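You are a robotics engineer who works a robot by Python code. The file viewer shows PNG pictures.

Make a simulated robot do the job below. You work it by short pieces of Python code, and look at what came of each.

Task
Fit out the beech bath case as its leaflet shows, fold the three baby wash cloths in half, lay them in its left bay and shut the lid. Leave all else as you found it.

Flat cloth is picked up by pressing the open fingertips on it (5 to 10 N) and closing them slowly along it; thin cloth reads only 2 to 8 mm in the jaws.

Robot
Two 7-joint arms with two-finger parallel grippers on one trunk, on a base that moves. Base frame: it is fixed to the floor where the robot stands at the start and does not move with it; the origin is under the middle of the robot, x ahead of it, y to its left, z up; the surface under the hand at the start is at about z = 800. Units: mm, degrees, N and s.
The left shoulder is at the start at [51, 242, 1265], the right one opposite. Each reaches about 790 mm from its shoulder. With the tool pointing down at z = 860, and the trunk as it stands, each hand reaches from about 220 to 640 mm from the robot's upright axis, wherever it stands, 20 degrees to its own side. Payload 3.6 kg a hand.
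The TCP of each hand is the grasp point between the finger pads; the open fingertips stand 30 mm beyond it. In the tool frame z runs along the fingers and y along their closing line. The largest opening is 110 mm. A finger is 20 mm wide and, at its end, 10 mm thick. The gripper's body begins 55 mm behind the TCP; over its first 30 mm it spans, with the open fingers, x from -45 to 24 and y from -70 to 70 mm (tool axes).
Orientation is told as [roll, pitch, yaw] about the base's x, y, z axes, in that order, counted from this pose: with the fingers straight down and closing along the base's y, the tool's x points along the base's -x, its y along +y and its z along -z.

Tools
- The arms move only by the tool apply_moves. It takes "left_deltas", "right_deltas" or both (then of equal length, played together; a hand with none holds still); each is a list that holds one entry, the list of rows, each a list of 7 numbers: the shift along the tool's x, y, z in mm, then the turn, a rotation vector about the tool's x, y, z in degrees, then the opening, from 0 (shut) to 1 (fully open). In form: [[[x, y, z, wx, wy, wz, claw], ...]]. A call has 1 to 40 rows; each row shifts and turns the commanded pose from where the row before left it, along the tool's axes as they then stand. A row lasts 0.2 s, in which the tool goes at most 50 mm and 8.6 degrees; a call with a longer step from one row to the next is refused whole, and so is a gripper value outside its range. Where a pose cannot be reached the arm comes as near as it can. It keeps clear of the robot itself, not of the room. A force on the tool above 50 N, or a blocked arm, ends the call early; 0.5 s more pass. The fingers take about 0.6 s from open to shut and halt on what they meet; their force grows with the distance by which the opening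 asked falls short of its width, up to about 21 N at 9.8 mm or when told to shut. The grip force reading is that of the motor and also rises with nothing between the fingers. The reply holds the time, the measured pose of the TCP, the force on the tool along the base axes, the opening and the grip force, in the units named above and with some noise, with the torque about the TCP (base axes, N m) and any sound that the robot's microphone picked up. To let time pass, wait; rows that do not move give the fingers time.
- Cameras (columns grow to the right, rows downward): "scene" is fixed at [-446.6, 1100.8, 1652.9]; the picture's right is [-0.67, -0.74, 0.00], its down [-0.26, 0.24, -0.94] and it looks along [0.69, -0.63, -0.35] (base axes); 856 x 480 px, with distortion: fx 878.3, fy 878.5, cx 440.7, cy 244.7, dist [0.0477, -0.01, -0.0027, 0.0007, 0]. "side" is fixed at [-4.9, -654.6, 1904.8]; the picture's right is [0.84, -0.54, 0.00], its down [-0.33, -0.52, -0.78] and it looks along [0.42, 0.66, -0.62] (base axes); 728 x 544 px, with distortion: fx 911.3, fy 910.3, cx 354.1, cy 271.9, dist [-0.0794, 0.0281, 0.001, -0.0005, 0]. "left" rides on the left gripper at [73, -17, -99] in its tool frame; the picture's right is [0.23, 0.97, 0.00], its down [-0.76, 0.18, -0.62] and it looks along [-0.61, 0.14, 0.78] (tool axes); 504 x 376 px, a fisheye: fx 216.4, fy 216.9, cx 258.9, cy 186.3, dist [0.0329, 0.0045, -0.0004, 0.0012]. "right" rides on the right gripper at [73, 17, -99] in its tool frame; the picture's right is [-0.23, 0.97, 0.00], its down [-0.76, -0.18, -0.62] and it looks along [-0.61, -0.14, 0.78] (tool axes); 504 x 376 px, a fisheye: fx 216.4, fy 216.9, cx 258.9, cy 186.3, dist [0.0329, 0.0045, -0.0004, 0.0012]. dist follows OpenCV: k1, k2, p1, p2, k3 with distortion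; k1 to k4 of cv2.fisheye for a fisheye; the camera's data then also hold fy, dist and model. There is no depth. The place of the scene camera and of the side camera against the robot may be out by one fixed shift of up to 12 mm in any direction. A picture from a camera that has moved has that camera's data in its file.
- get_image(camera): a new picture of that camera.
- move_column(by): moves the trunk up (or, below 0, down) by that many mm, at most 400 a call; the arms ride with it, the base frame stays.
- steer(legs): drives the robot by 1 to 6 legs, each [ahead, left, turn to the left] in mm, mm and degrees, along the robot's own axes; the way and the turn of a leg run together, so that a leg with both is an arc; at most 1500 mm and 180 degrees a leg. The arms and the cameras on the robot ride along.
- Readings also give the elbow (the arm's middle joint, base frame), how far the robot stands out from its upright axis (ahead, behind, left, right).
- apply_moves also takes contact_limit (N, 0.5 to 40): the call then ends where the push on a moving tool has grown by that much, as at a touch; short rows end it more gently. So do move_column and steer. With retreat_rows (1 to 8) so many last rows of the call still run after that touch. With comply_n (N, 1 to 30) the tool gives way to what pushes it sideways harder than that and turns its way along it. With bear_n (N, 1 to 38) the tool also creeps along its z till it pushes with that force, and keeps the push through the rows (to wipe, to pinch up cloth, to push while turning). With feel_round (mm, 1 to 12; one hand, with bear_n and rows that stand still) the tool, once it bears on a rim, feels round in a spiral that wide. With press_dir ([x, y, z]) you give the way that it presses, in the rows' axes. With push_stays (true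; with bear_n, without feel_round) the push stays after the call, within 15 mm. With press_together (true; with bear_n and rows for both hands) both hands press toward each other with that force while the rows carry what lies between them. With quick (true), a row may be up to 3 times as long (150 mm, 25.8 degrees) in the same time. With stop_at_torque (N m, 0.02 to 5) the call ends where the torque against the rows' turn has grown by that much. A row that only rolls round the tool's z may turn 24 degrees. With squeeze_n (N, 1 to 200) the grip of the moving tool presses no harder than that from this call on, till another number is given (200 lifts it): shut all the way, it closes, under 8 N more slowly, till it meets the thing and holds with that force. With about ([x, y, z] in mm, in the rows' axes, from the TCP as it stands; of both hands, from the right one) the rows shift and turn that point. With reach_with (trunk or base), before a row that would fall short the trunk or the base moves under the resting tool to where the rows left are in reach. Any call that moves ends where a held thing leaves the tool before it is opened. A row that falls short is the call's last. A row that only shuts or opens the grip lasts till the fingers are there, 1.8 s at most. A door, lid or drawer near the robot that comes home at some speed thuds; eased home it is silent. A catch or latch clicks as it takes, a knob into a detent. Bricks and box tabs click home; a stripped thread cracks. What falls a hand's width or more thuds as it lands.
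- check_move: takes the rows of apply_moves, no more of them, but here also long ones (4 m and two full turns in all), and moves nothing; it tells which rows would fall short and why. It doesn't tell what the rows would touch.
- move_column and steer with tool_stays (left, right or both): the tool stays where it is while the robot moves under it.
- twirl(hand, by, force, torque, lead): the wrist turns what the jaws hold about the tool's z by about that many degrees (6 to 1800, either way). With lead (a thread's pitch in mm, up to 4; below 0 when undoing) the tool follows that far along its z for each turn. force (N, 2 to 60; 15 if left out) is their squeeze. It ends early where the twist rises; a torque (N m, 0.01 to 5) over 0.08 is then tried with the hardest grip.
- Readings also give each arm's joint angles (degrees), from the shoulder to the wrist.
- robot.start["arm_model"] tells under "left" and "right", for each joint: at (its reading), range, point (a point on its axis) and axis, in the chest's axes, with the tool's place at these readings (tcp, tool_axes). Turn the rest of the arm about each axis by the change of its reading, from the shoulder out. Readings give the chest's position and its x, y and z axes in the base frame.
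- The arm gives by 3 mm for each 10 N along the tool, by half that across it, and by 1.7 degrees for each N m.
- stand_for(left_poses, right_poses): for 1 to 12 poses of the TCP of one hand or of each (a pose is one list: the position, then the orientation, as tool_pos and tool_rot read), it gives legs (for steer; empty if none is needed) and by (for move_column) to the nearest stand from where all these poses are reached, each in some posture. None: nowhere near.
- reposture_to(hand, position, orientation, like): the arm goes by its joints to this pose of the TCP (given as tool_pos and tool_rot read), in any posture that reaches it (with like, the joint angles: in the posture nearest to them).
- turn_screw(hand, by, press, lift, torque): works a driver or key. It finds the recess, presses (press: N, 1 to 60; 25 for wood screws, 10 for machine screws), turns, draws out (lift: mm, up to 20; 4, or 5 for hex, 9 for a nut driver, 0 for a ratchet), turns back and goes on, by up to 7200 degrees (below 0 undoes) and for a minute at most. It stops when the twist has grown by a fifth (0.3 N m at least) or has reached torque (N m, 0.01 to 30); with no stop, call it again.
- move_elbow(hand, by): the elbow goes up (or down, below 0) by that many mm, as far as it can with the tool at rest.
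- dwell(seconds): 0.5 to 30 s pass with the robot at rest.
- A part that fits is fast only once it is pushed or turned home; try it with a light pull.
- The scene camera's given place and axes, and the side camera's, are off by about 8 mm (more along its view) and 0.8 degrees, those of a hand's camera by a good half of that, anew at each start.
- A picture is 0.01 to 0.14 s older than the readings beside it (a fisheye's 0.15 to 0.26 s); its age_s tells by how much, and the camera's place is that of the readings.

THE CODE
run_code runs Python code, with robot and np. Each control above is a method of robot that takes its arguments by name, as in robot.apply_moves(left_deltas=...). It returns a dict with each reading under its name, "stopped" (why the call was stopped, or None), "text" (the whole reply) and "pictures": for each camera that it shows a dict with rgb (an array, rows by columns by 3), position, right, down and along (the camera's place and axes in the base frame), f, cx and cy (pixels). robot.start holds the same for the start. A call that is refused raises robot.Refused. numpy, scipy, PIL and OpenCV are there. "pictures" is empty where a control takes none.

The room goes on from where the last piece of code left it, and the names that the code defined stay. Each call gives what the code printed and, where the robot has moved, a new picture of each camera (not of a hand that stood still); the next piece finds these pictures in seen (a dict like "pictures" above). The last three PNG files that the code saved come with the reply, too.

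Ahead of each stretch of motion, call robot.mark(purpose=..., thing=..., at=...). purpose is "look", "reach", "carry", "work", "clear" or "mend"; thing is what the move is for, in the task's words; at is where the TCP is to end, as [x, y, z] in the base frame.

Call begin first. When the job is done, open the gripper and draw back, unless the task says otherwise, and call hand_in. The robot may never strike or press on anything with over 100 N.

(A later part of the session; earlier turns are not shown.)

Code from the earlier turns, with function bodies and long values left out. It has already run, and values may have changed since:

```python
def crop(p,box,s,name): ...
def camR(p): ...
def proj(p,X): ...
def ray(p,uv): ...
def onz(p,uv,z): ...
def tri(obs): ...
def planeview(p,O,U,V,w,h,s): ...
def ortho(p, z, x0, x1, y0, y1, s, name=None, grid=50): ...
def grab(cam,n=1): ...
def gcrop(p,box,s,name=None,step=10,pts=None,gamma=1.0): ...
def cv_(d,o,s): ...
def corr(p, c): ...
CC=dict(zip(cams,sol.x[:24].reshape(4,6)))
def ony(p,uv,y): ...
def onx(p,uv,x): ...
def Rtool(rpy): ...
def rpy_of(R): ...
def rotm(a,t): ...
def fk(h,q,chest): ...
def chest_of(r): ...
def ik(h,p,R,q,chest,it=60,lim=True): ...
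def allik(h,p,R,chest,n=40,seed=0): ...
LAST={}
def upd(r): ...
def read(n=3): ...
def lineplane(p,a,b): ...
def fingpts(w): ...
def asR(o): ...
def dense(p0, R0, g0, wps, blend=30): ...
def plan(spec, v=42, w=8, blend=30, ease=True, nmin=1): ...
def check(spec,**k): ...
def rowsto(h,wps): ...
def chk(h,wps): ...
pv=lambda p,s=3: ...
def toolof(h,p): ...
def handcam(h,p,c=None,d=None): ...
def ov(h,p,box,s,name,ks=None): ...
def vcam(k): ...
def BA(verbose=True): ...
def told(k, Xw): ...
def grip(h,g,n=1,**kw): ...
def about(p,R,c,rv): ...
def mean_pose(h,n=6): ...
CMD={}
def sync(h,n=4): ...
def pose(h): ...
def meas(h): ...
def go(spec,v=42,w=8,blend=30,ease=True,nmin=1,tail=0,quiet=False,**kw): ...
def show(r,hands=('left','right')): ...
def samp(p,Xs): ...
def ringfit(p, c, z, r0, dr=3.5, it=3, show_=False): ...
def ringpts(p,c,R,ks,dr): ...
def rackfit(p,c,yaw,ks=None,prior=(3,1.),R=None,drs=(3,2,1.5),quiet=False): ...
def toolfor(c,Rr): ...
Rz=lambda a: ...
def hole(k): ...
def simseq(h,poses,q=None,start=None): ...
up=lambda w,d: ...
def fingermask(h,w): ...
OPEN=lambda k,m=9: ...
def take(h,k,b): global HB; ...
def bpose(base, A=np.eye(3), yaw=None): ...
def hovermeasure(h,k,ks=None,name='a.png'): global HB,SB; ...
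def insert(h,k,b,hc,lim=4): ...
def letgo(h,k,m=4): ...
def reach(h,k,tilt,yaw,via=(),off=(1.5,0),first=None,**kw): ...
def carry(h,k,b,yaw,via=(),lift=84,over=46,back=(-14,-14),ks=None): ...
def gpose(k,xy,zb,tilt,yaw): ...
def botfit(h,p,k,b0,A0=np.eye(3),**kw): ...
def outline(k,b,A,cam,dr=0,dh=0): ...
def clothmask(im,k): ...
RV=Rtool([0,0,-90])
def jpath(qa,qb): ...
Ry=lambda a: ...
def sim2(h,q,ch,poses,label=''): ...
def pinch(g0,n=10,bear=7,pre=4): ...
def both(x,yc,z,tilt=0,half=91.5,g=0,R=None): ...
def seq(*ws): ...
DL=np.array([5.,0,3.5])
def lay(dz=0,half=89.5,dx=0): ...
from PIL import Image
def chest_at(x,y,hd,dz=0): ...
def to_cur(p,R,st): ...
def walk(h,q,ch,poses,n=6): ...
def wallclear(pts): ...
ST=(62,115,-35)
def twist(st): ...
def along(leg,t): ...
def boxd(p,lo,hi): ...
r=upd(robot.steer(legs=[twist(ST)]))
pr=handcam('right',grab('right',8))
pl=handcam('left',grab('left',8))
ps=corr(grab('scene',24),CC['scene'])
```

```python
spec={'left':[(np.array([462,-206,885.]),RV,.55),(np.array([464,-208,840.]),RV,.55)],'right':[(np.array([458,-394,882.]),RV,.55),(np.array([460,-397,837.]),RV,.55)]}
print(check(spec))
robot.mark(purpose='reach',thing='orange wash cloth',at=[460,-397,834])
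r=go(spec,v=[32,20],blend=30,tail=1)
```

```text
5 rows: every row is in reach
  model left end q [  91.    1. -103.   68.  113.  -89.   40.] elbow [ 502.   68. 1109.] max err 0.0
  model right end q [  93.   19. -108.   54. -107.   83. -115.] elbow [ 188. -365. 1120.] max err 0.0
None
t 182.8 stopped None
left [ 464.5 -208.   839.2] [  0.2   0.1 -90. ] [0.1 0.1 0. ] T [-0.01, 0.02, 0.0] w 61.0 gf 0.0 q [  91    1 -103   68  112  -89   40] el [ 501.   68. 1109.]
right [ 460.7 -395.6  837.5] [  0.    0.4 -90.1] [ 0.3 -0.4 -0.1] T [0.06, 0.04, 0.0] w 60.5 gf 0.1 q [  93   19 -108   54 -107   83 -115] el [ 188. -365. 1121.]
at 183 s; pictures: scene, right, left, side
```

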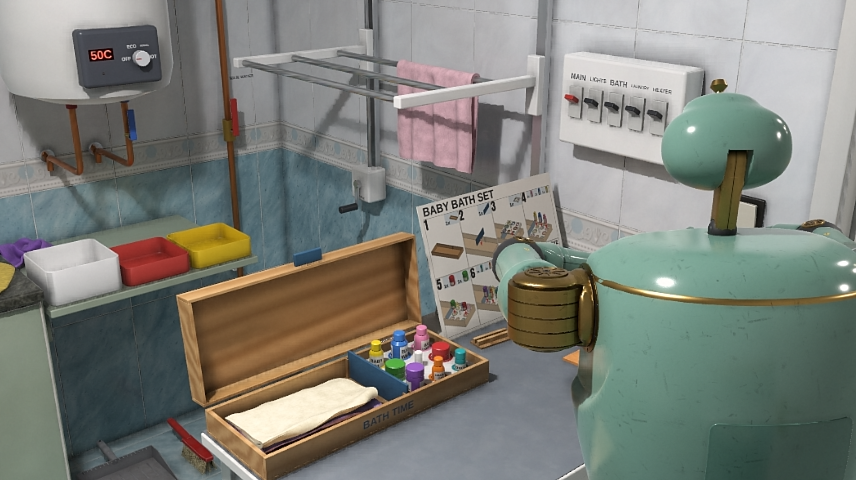

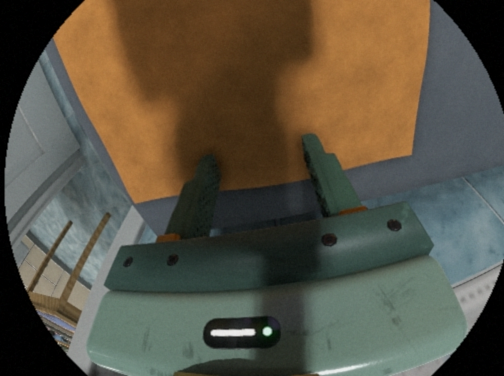

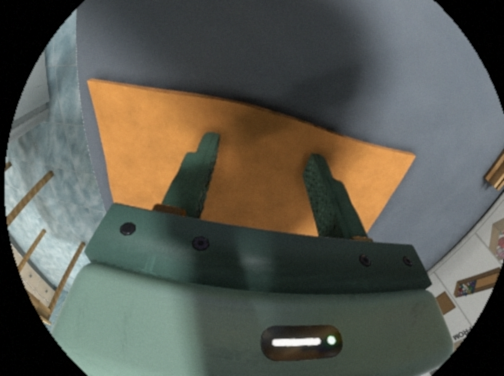

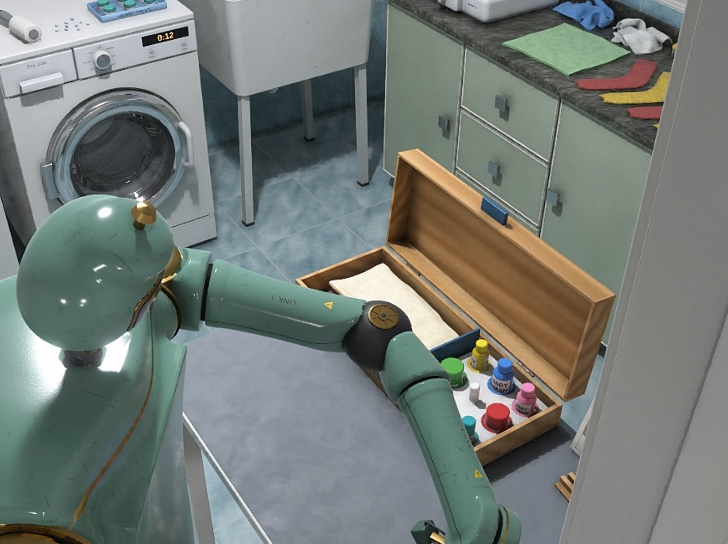

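```python
pr=handcam('right',grab('right',8));pl=handcam('left',grab('left',8))
ortho(pl,805.5,310,620,-300,-150,3,'/tmp/a.png',20)
ortho(pr,801.5,310,620,-460,-300,3,'/tmp/b.png',20)
```

```text
at 183 s; pictures: a.png, b.png
```

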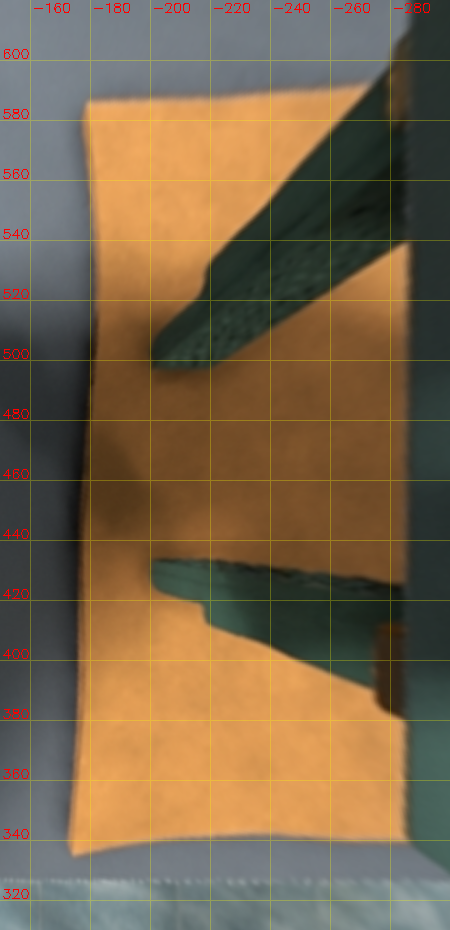

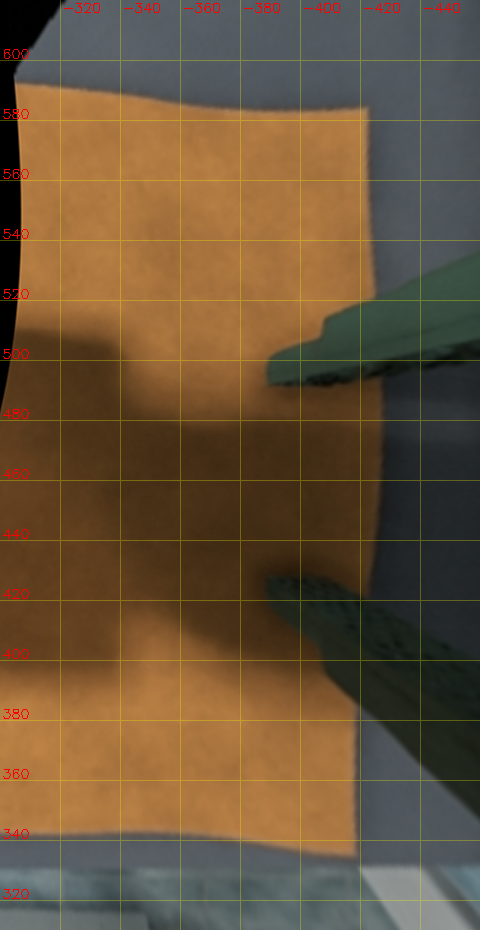

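```python
robot.mark(purpose='work',thing='orange wash cloth (pinch it on its midline)',at=[460,-396,832])
r=pinch(.55,pre=5)
for h in ('left','right'):
    CMD[h]=toolof(h,grab(h,3)); print(h,CMD[h][0],rpy_of(CMD[h][1]))
```

```text
t 193.0 stopped None
left [ 463.1 -207.5  835.8] [  0.2  -0.2 -90. ] [-0.1 -0.9  7.1] T [0.01, 0.05, 0.0] w 8.5 gf 3.7 q [  90    1 -103   68  112  -88   40] el [ 501.   69. 1106.]
right [ 460.3 -394.7  830.9] [ -0.1  -0.1 -89.9] [-1.9 -0.6  6.8] T [0.07, 0.11, 0.07] w 4.8 gf 20.9 q [  93   18 -108   53 -107   83 -114] el [ 190. -362. 1117.]
left [ 463.1 -207.7  836.5] [  0.1  -0.4 -89.9]
right [ 460.2 -395.   830.5] [ -0.2  -0.2 -89.7]
at 193 s; pictures: scene, right, left, side
```

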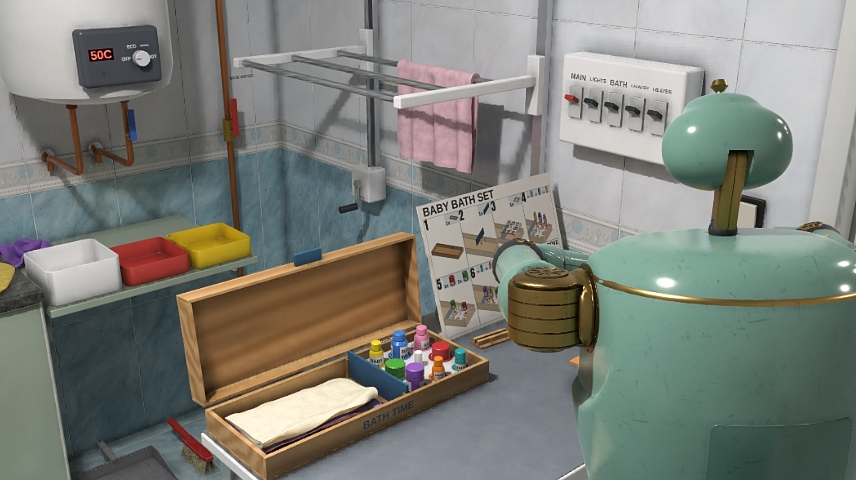

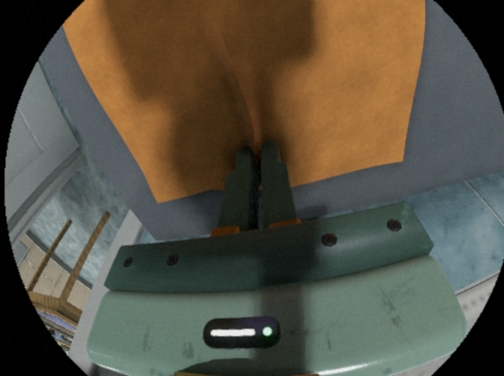

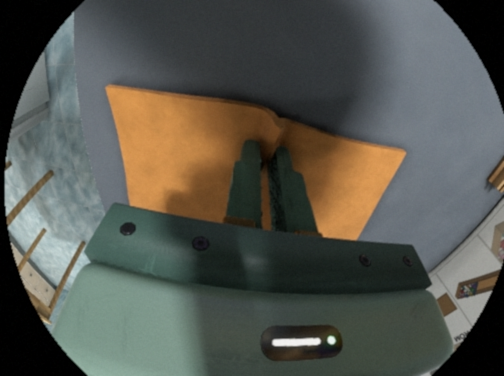

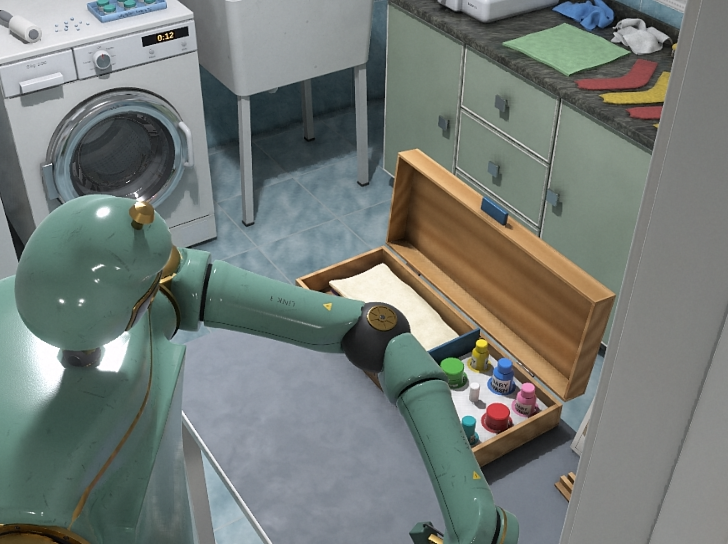

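```python
def pair(cx,cy,z,yaw,half,tilt=0,g=0,dl=(5,0,3.5)):
    M=Rz(yaw);R=M@Ry(-tilt)@RV;c=np.array([cx,cy,z],float)
    return {'left':(c+M@(np.array([0,half,0])+dl),R,g),'right':(c+M@np.array([0,-half,0]),R,g)}
BAY=(107,349,0)
x0,y0,h0=LAST['robot x, y, heading']
cc,_=to_cur([545,350,1015],RV,BAY);print(cc)
ws=[pair(460,-301.3,870,0,93.5,dl=(3,0,5)),pair(452,-280,975,-2,93,dl=(3,0,5)),pair((452+cc[0])/2+8,(-280+cc[1])/2,1008,h0/2-1,92.5),pair(cc[0],cc[1],1015,h0,92.5,5)]
spec=seq(*ws)
check(spec)
for h in('left','right'):
    q=LAST[h+'_joint angles']
    for w in ws:
        q,E,mg,pts=walk(h,q,chest_of(LAST),[w[h][:2]])
        print(h,w[h][0].round(),q.round(),'E %.1f mg %.0f'%(E,mg),pts[3].round(),'wall %.0f fuse %.0f'%(wallclear(pts),boxd(pts[5],(530,-495,1180),(840,-405,1380))-55))
```

```text
[ 421.3 -137.5 1015. ]
9 rows: every row is in reach
  model left end q [ 109.   31.  -92.  113.  127. -107.   26.] elbow [ 569.  215. 1208.] max err 0.0
  model right end q [ 114.   29.  -99.  113. -114.  100.  -38.] elbow [ 138. -394. 1232.] max err 0.0
left [ 463. -208.  875.] [  94.    2. -102.   71.  117.  -92.   42.] E 0.0 mg 24 [ 506.   71. 1130.] wall 232 fuse 183
left [ 458. -187.  980.] [ 107.    7.  -99.   81.  129. -100.   48.] E 0.0 mg 26 [ 523.   94. 1199.] wall 253 fuse 175
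left [ 479. -123. 1012.] [ 109.   20.  -95.   96.  132. -106.   35.] E 0.2 mg 32 [ 553.  157. 1211.] wall 317 fuse 232
left [ 479.  -65. 1018.] [ 109.   31.  -92.  113.  127. -107.   26.] E 0.1 mg 31 [ 569.  215. 1208.] wall 385 fuse 301
right [ 460. -395.  870.] [  97.   20. -108.   57. -107.   86. -114.] E 0.0 mg 39 [ 183. -370. 1141.] wall 45 fuse 84
right [ 449. -373.  975.] [ 110.   25. -108.   70. -106.   96. -109.] E 0.0 mg 39 [ 162. -384. 1206.] wall 57 fuse 34
right [ 415. -296. 1008.] [ 114.   28. -104.   91. -108.  100.  -77.] E 0.0 mg 40 [ 143. -392. 1227.] wall 60 fuse 103
right [ 368. -213. 1015.] [ 114.   29.  -99.  113. -115.  100.  -38.] E 0.0 mg 31 [ 138. -394. 1231.] wall 61 fuse 212
at 193 s; pictures: scene, side
```

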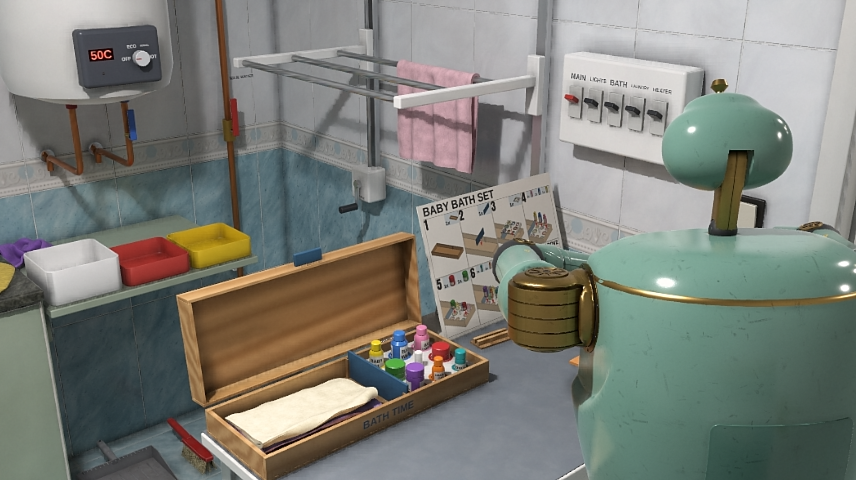

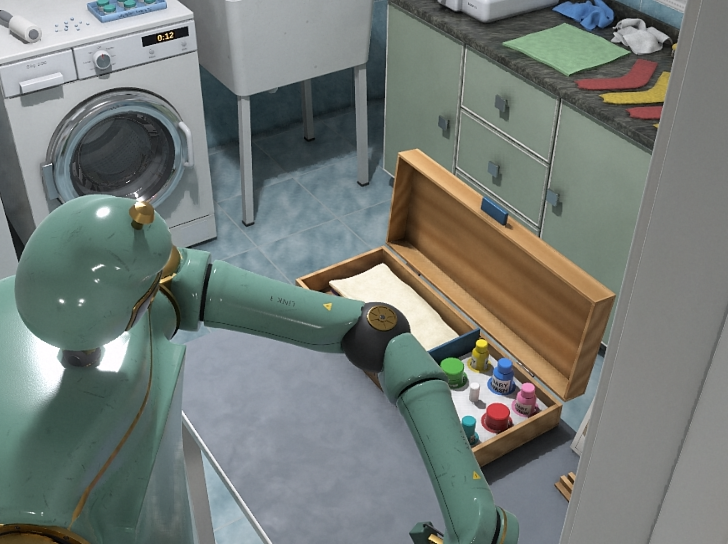

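```python
ws=[pair(460,-301.3,870,0,93.3,dl=(3,0,5)),pair(452,-280,975,-2,92.5,dl=(3,0,5)),pair((452+cc[0])/2+8,(-280+cc[1])/2,1008,h0/2-1,92),pair(cc[0],cc[1],1015,h0,91.5,5)]
robot.mark(purpose='work',thing='orange wash cloth (lift it so it folds in half)',at=[float(v) for v in ws[-1]['right'][0]])
r=go(seq(*ws),v=[12,24,30,30],w=6,blend=[30,40,40],tail=2)
```

```text
t 197.5 stopped None
left [ 479.8  -67.3 1016.5] [   4.7    0.4 -125.5] [ 0.   0.  -0.1] T [0.0, 0.03, 0.06] w 4.6 gf 20.3 q [ 109   30  -92  112  128 -108   26] el [ 570.  211. 1206.]
right [ 368.5 -213.5 1012.6] [   4.8    0.4 -125.5] [ 0.4 -0.3 -0.4] T [0.06, 0.05, 0.06] w 4.6 gf 21.0 q [ 114   30  -99  114 -114   99  -37] el [ 138. -395. 1230.]
at 198 s; pictures: scene, right, left, side
```

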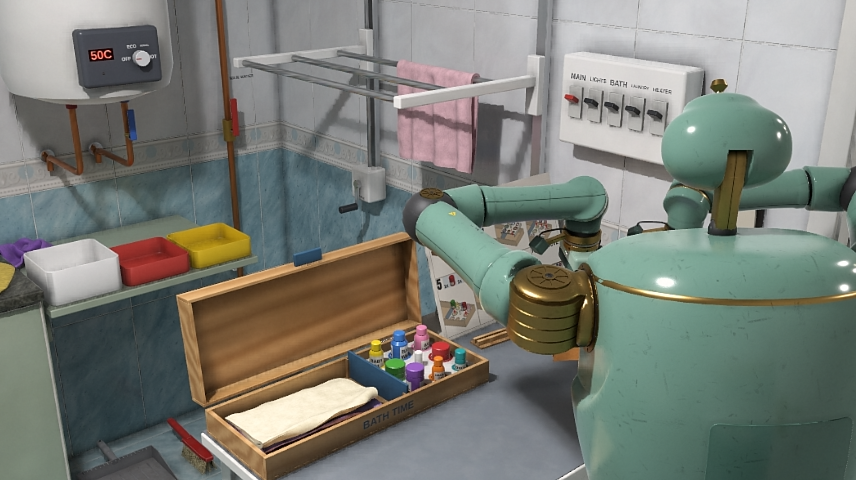

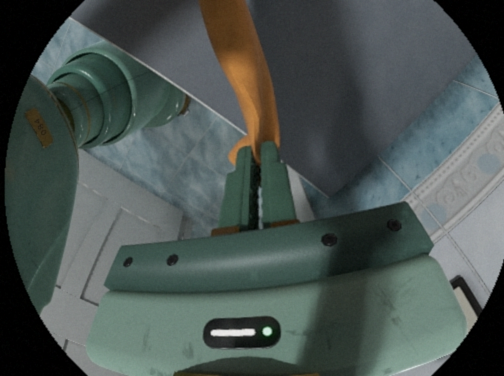

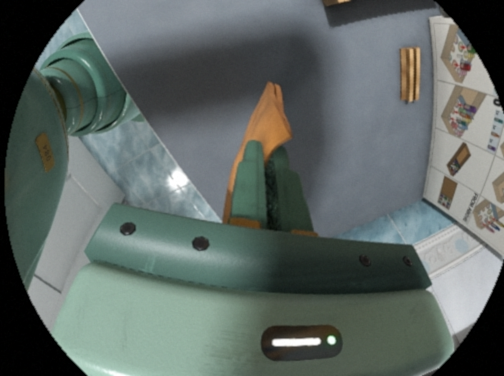

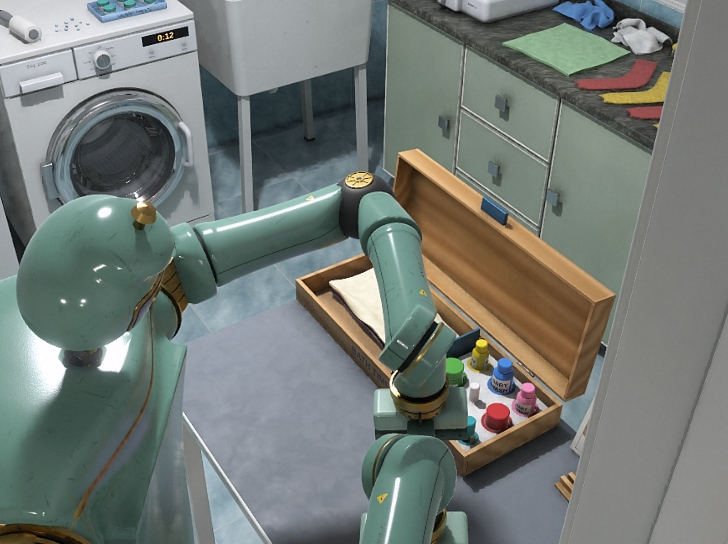

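```python
robot.mark(purpose='carry',thing='orange wash cloth (to the left bay)',at=[668,268,872])
leg=twist(BAY);print(leg,[np.round(along(leg,t)) for t in(.25,.5,.75,1)])
r=upd(robot.steer(legs=[leg]));show(r)
print(r['robot x, y, heading'],r['stands out'])
for h in ('left','right'):
    CMD[h]=toolof(h,grab(h,3)); print(h,CMD[h][0],rpy_of(CMD[h][1]))
```

```text
[-29.805779694444517, 240.10955061758833, 35.3] [array([ 88., 170., -26.]), array([103., 229., -18.]), array([110., 289.,  -9.]), array([107., 349.,   0.])]
t 200.3 stopped None
left [ 550.9  440.9 1016. ] [  4.7   0.5 -90.3] [ 0.  -0.2  0. ] T [0.01, 0.01, -0.06] w 4.6 gf 20.3 q [ 109   30  -92  112  128 -108   26] el [ 466.  721. 1207.]
right [ 544.2  257.8 1012.2] [  5.1   0.5 -90.7] [ 0.6 -0.1 -0.3] T [0.02, 0.09, -0.05] w 4.6 gf 21.3 q [ 114   30  -99  114 -115   99  -37] el [ 459.  -23. 1230.]
[99.6, 345.7, -0.1] [500.0, 310.0, 430.0, 440.0]
left [ 551.   440.9 1016.3] [  4.7   0.3 -90.2]
right [ 544.3  257.6 1012.3] [  5.    0.3 -90.5]
at 201 s; pictures: scene, right, left, side
```

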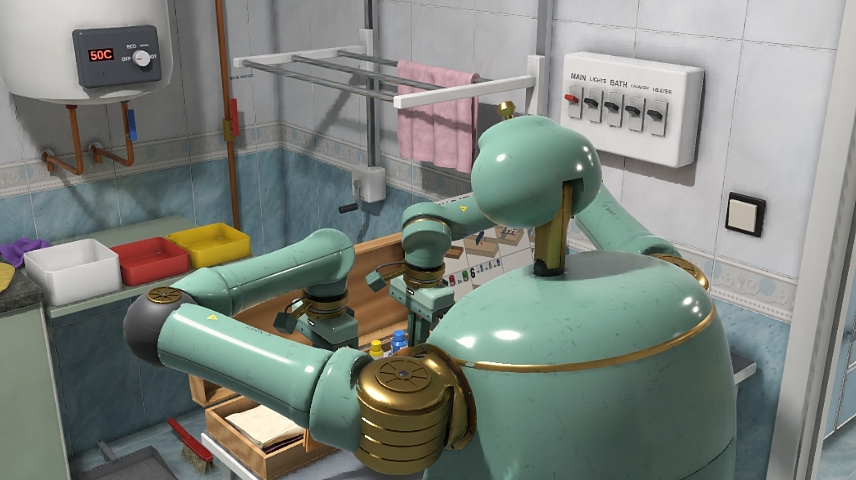

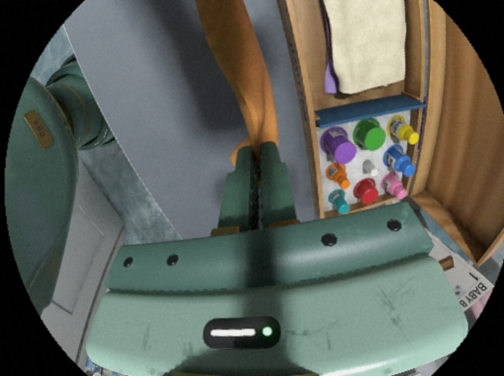

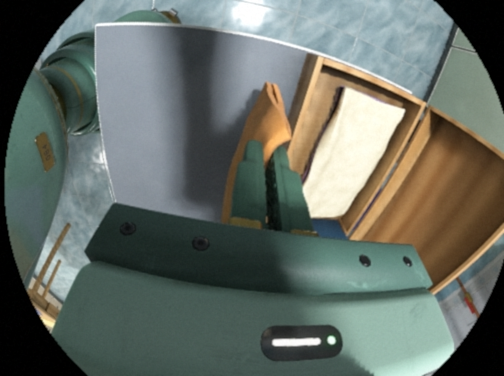

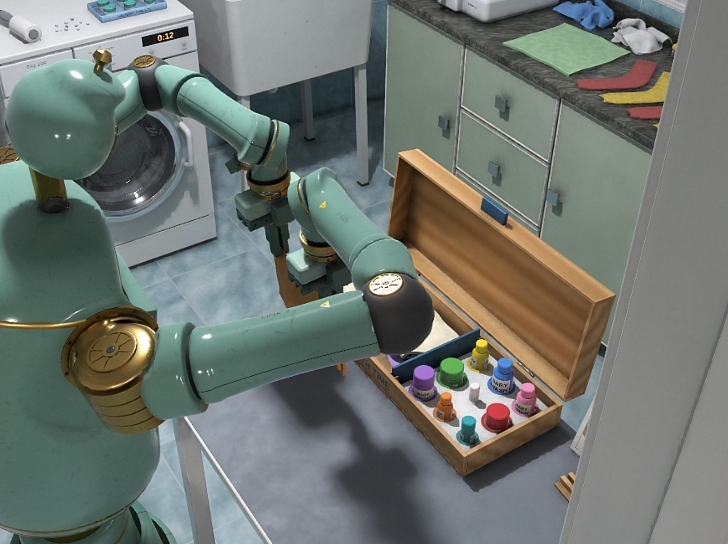

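```python
pr=handcam('right',grab('right',16));pl=handcam('left',grab('left',12))
ortho(pl,843.6,600,840,190,530,3,'/tmp/a.png',20)
gcrop(pr,(300,20,440,130),7,'/tmp/b.png',gamma=.8)
pS=corr(grab('side',10),CC['side']);ps=corr(grab('scene',10),CC['scene'])
A=gcrop(pS,(260,230,380,390),4);B=gcrop(ps,(280,400,400,480),4);C=gcrop(pl,(220,60,320,180),5)
im=Image.new('RGB',(1480,640))
for k,x in zip((A,B,C),(0,485,970)): im.paste(k if isinstance(k,Image.Image) else Image.fromarray(k),(x,0))
im.save('/tmp/c.png')
```

```text
at 201 s; pictures: a.png, b.png, c.png
```

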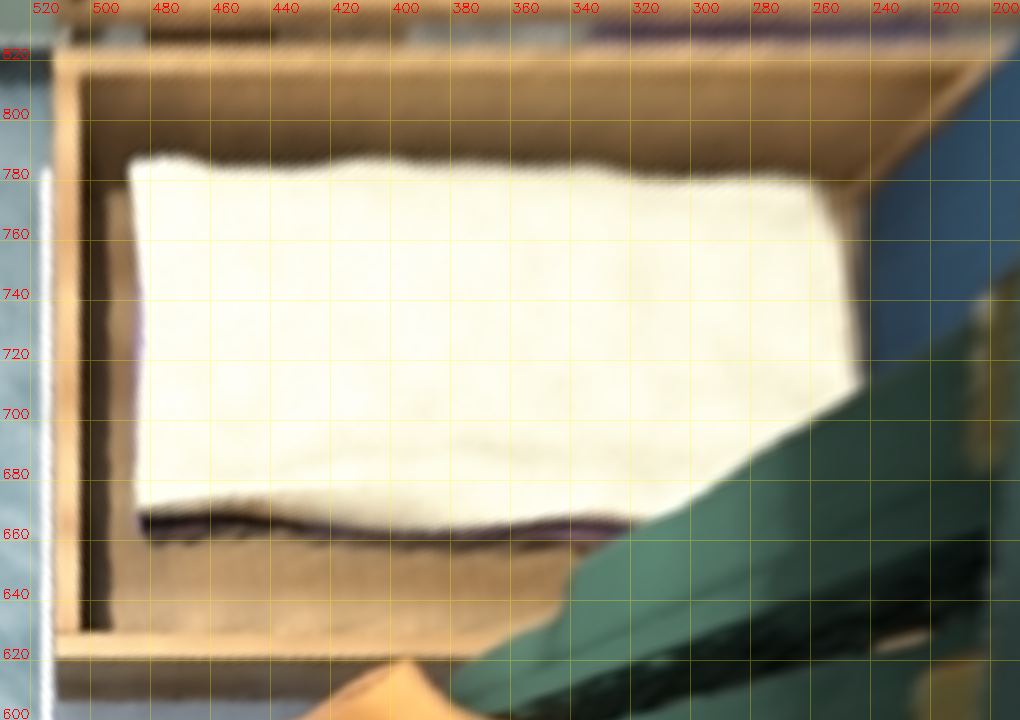

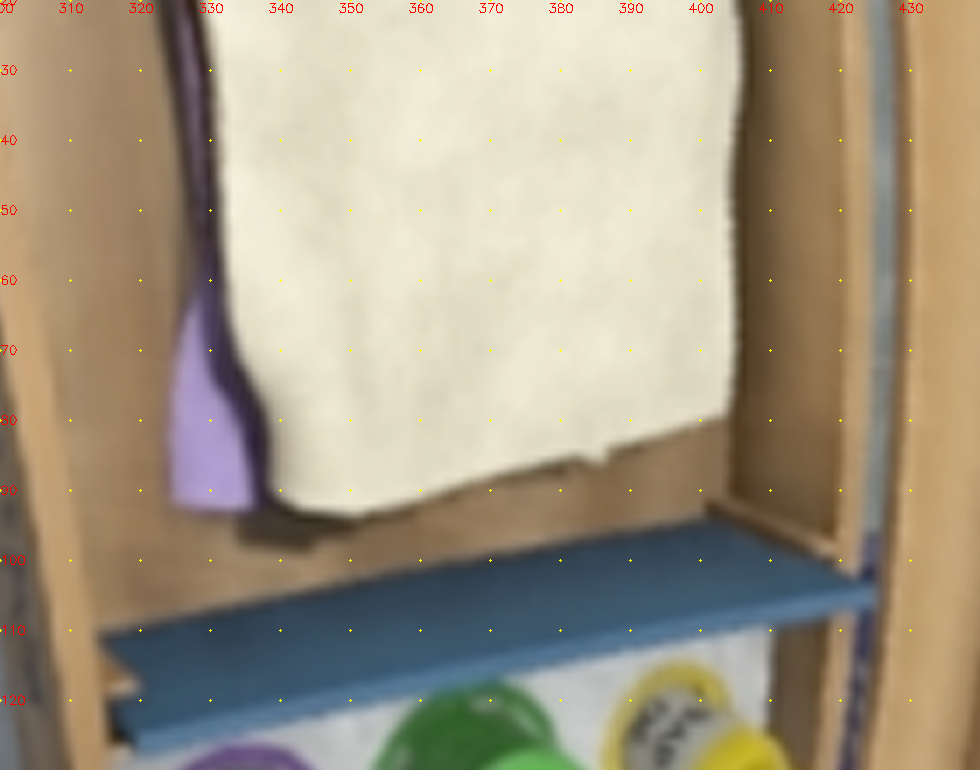

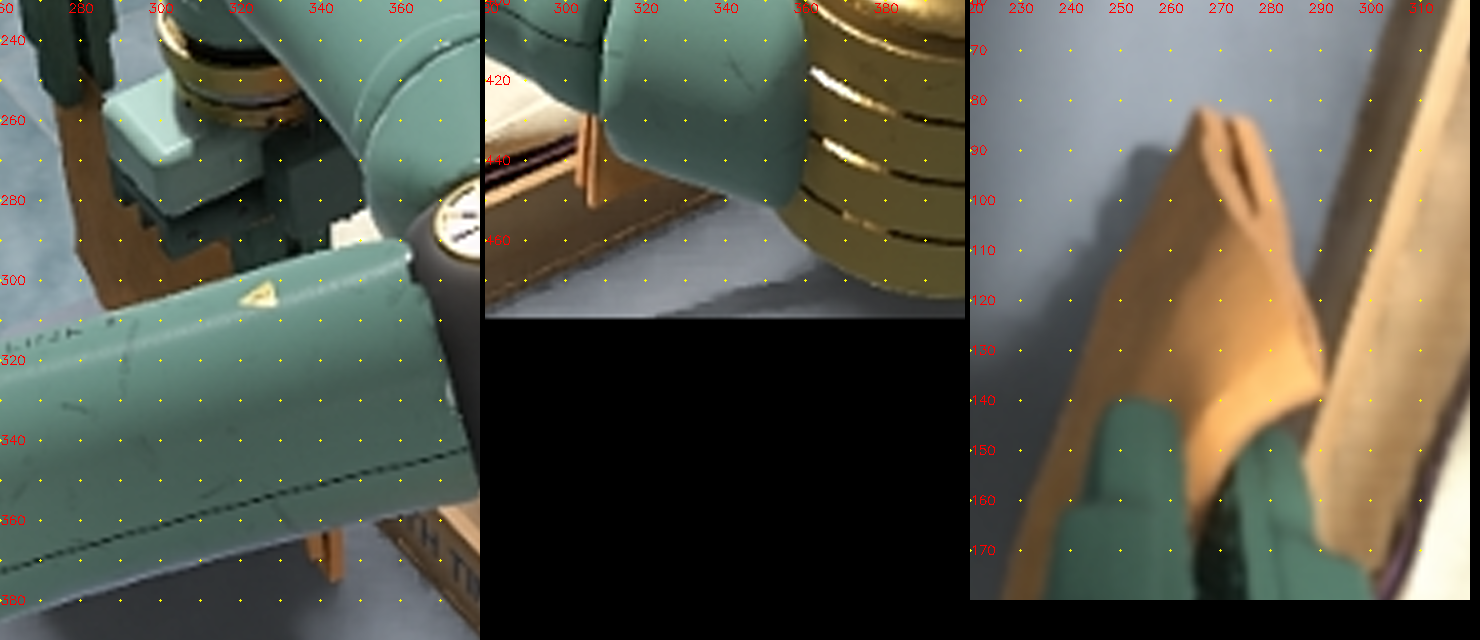

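```python
print(tri([(ps,(306.5,451)),(pl,(266,82))]),tri([(ps,(303,446)),(pl,(274,84))]),ony(pS,(343.5,375),228),ony(pS,(339,370),228))
spec=seq(both(620,355,1022,12,91.5),both(730,362,1022,21,91),both(773,362,1012,22,90.5),both(774,362,992,22,90.5))
r=go(spec,v=[32,32,18,12],blend=[50,30,10],tail=4)
```

```text
(array([564.4, 467.7, 865.5]), [0.4, 0.6]) (array([572.7, 468.4, 870.9]), [0.5, 0.7]) [546.9 228.  869.5] [538.6 228.  885. ]
t 204.7 stopped None
left [778.6 453.3 994.8] [ 22.    0.3 -89.9] [-0.1 -0.2 -0.1] T [0.0, 0.06, 0.01] w 4.6 gf 20.6 q [ 97  16 -84  64  98 -95 -12] el [ 492.  646. 1154.]
right [774.3 271.  992.9] [ 21.9   0.3 -90. ] [ 0.1 -0.1  0. ] T [0.04, 0.1, 0.02] w 4.6 gf 20.9 q [ 107   11 -102   62 -120   82  -61] el [ 492.   73. 1195.]
at 205 s; pictures: scene, right, left, side
```

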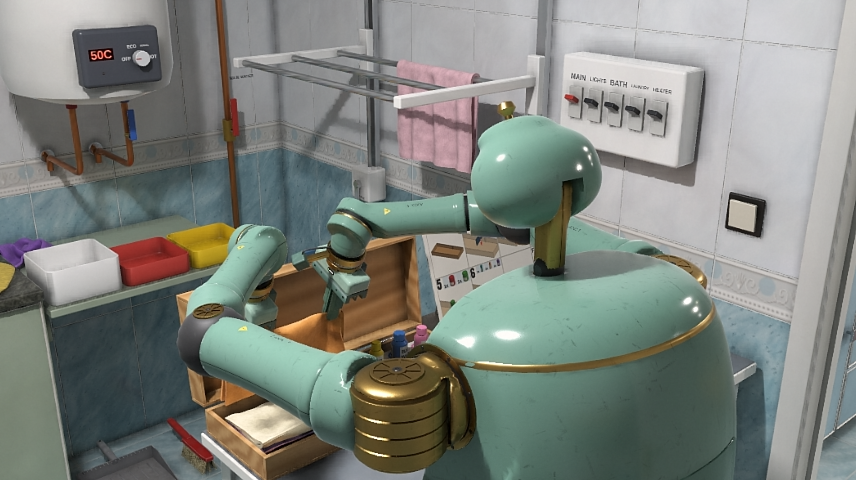

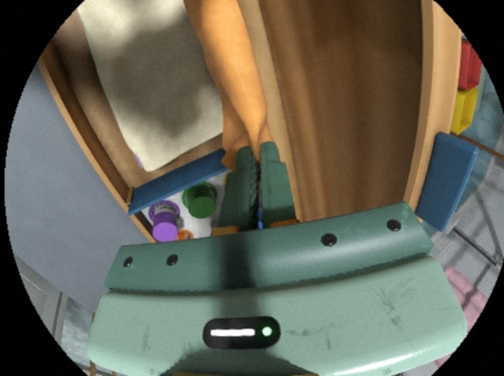

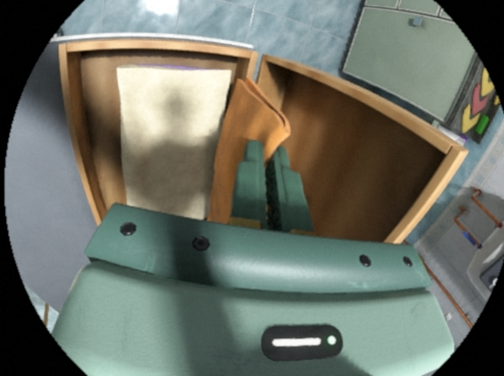

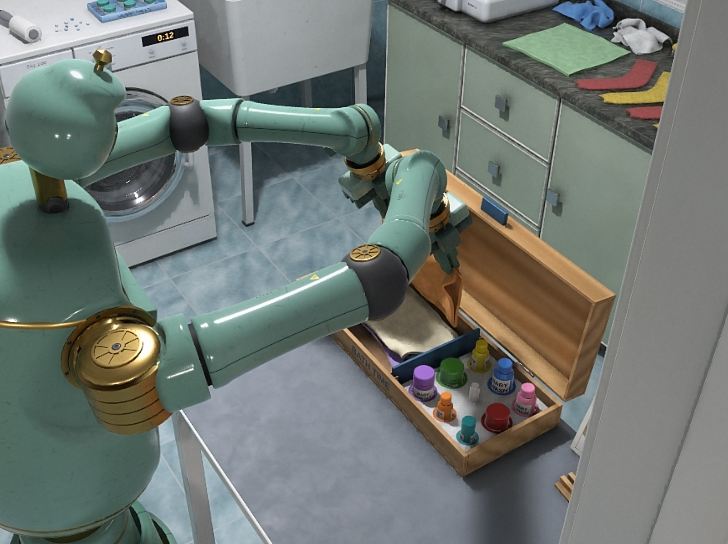

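```python
pr=handcam('right',grab('right',10));pl=handcam('left',grab('left',10))
pS=corr(grab('side',10),CC['side']);ps=corr(grab('scene',10),CC['scene'])
gcrop(pS,(390,240,500,360),8,'/tmp/a.png',gamma=.7)
gcrop(ps,(195,370,295,450),9,'/tmp/b.png',gamma=.7)
gcrop(pl,(190,40,310,160),7,'/tmp/c.png',gamma=.8)
PRT=pr
```

```text
at 205 s; pictures: a.png, b.png, c.png
```

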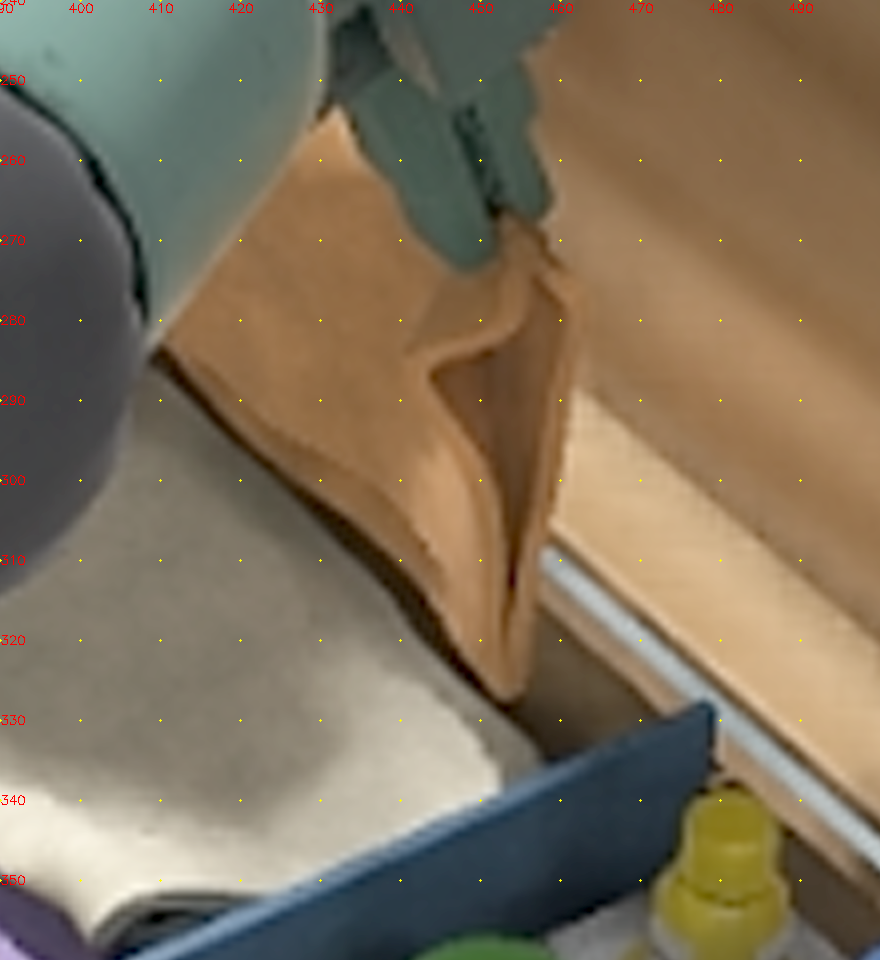

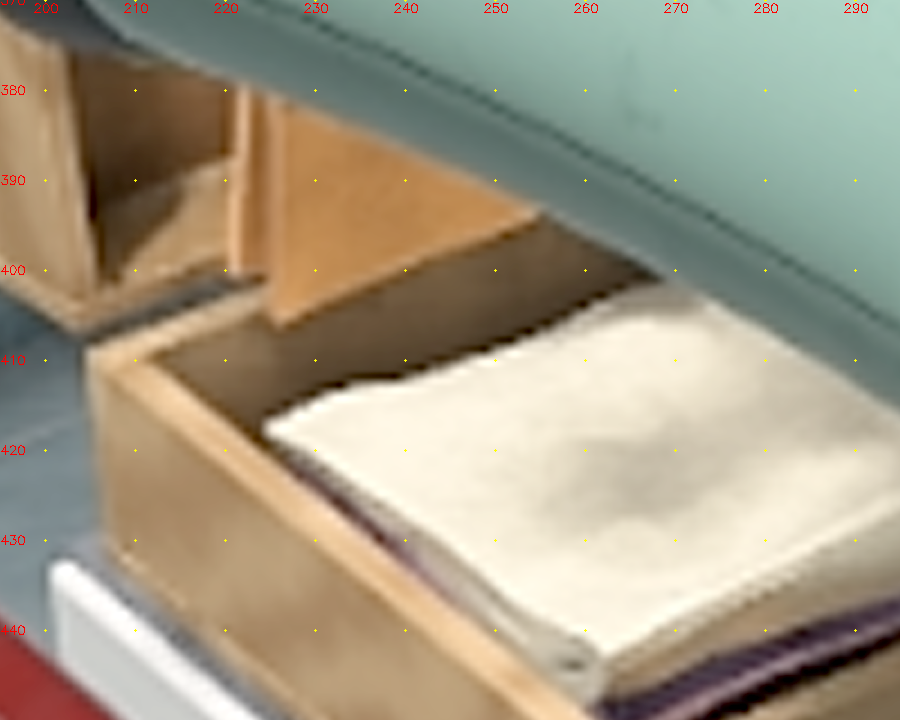

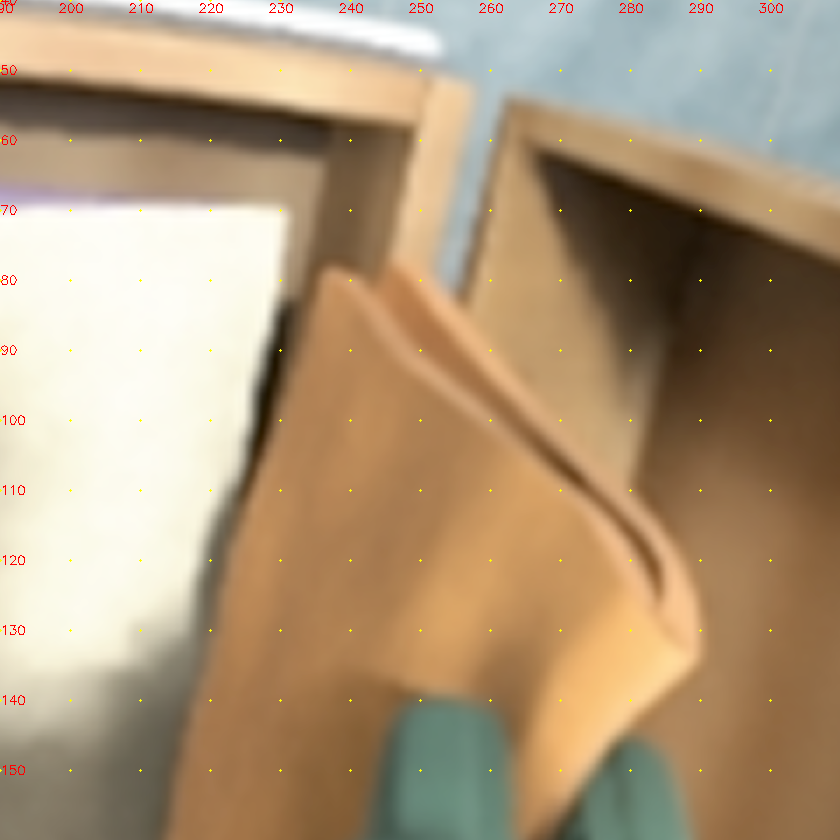

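```python
print(tri([(ps,(225.5,406)),(pl,(237,78.5))]),tri([(ps,(221,400)),(pl,(246.5,77.5))]))
for y in (235,245,255): print(ony(pS,(453.5,327.5),y).round(),ony(pS,(408,352),y).round())
for x in(790,800): print(onx(pS,(425,298),x).round())
gcrop(pr,(180,100,300,200),8,'/tmp/a.png',gamma=.8,pts=None)
```

```text
(array([807. , 477.4, 841.3]), [0.8, 1.3]) (array([813.5, 481.9, 852.2]), [0.7, 1.2])
[774. 235. 858.] [679. 235. 848.]
[783. 245. 846.] [687. 245. 836.]
[792. 255. 835.] [694. 255. 825.]
[790. 339. 844.]
[800. 351. 831.]
at 205 s; pictures: a.png
```

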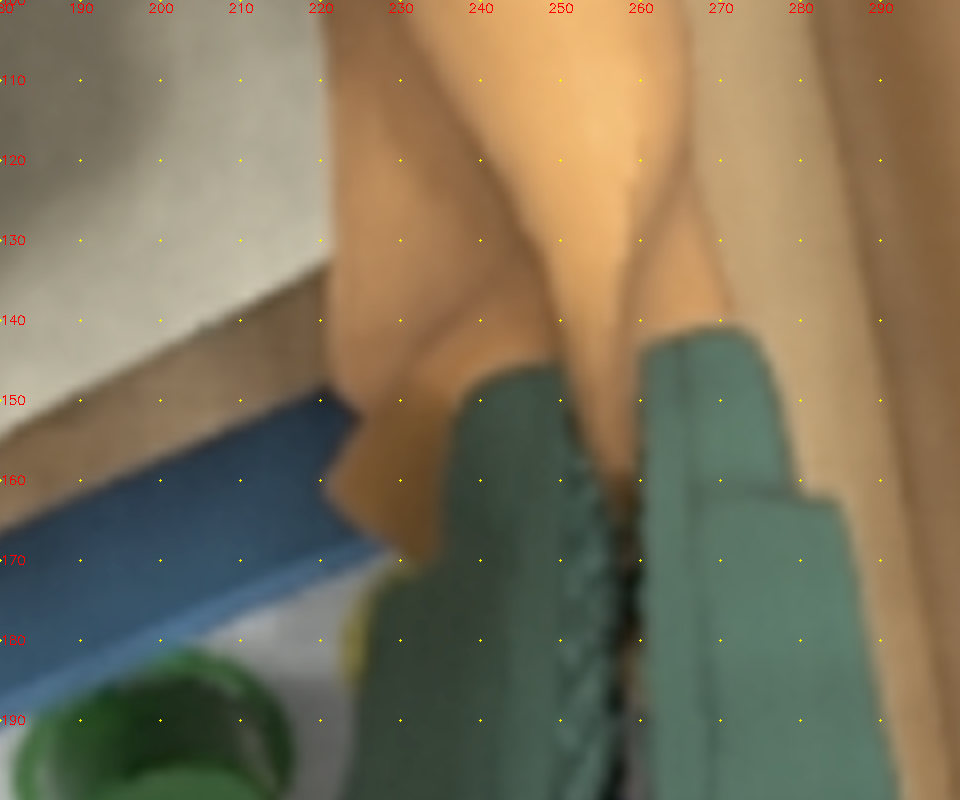

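```python
def skew(xr,xl,z,tilt=25,half=90,yc=363,g=0):
    R=Ry(-tilt)@RV
    return {'left':(np.array([xl,yc+half,z])+DL,R,g),'right':(np.array([xr,yc-half,z],float),R,g)}
ws=[skew(779,762,988,24),skew(781,759,974),skew(774,749,962),skew(751,729,942),skew(720,705,917),skew(690,682,894),skew(662,660,874)]
r=go(seq(*ws),v=[9,9,11,13,13,13,11],blend=10,tail=3)
```

```text
t 209.0 stopped None
left [665.1 454.8 877.1] [ 25.3   0.3 -90.1] [ 0.2 -0.1  0.4] T [0.0, 0.04, 0.01] w 4.6 gf 21.1 q [ 85  29 -92  98  78 -90  12] el [ 463.  714. 1091.]
right [662.1 273.5 874.4] [ 25.    0.2 -90.1] [ 0.4  0.  -0.1] T [0.01, 0.1, 0.0] w 4.6 gf 20.6 q [  98   21 -110   95 -142   77  -26] el [ 483.   20. 1147.]
at 209 s; pictures: scene, right, left, side
```

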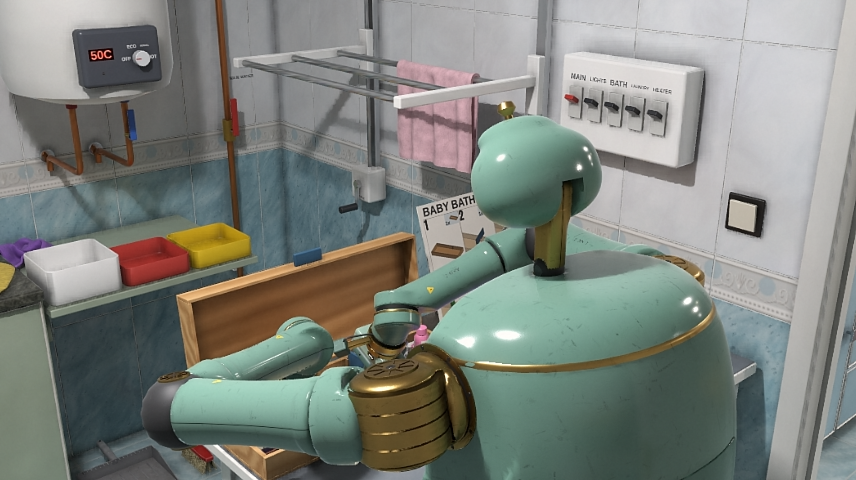

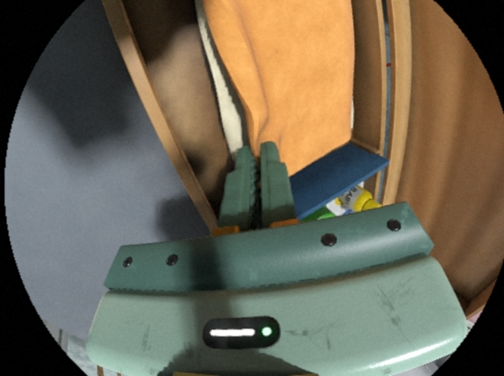

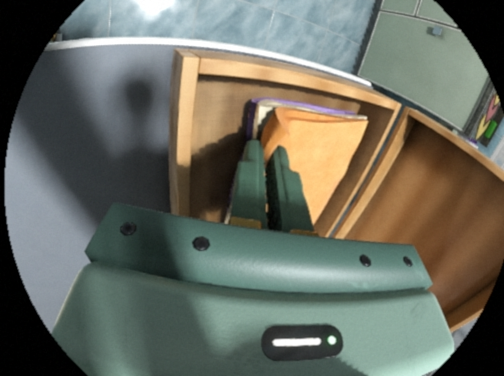

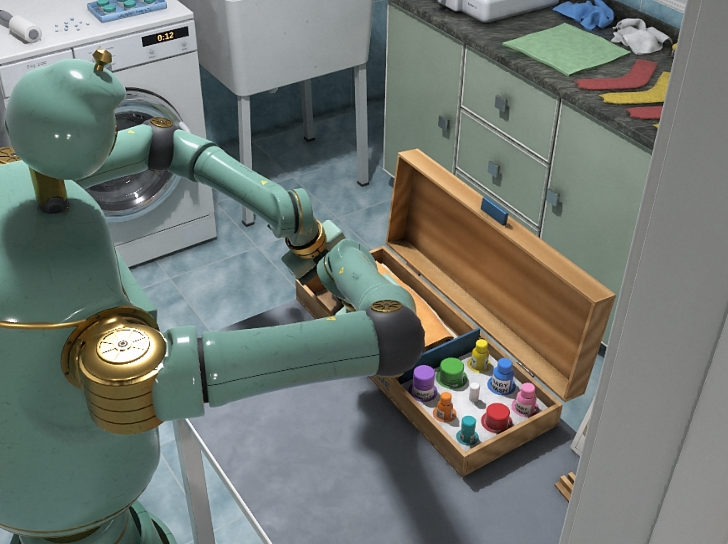

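```python
pr=handcam('right',grab('right',10));pl=handcam('left',grab('left',10))
ortho(pl,838,610,840,380,530,4,'/tmp/a.png',20)
ortho(pr,835,610,840,180,380,4,'/tmp/b.png',20)
pS=corr(grab('side',10),CC['side']);gcrop(pS,(350,240,500,400),6,'/tmp/c.png',gamma=.8)
```

```text
at 209 s; pictures: a.png, b.png, c.png
```

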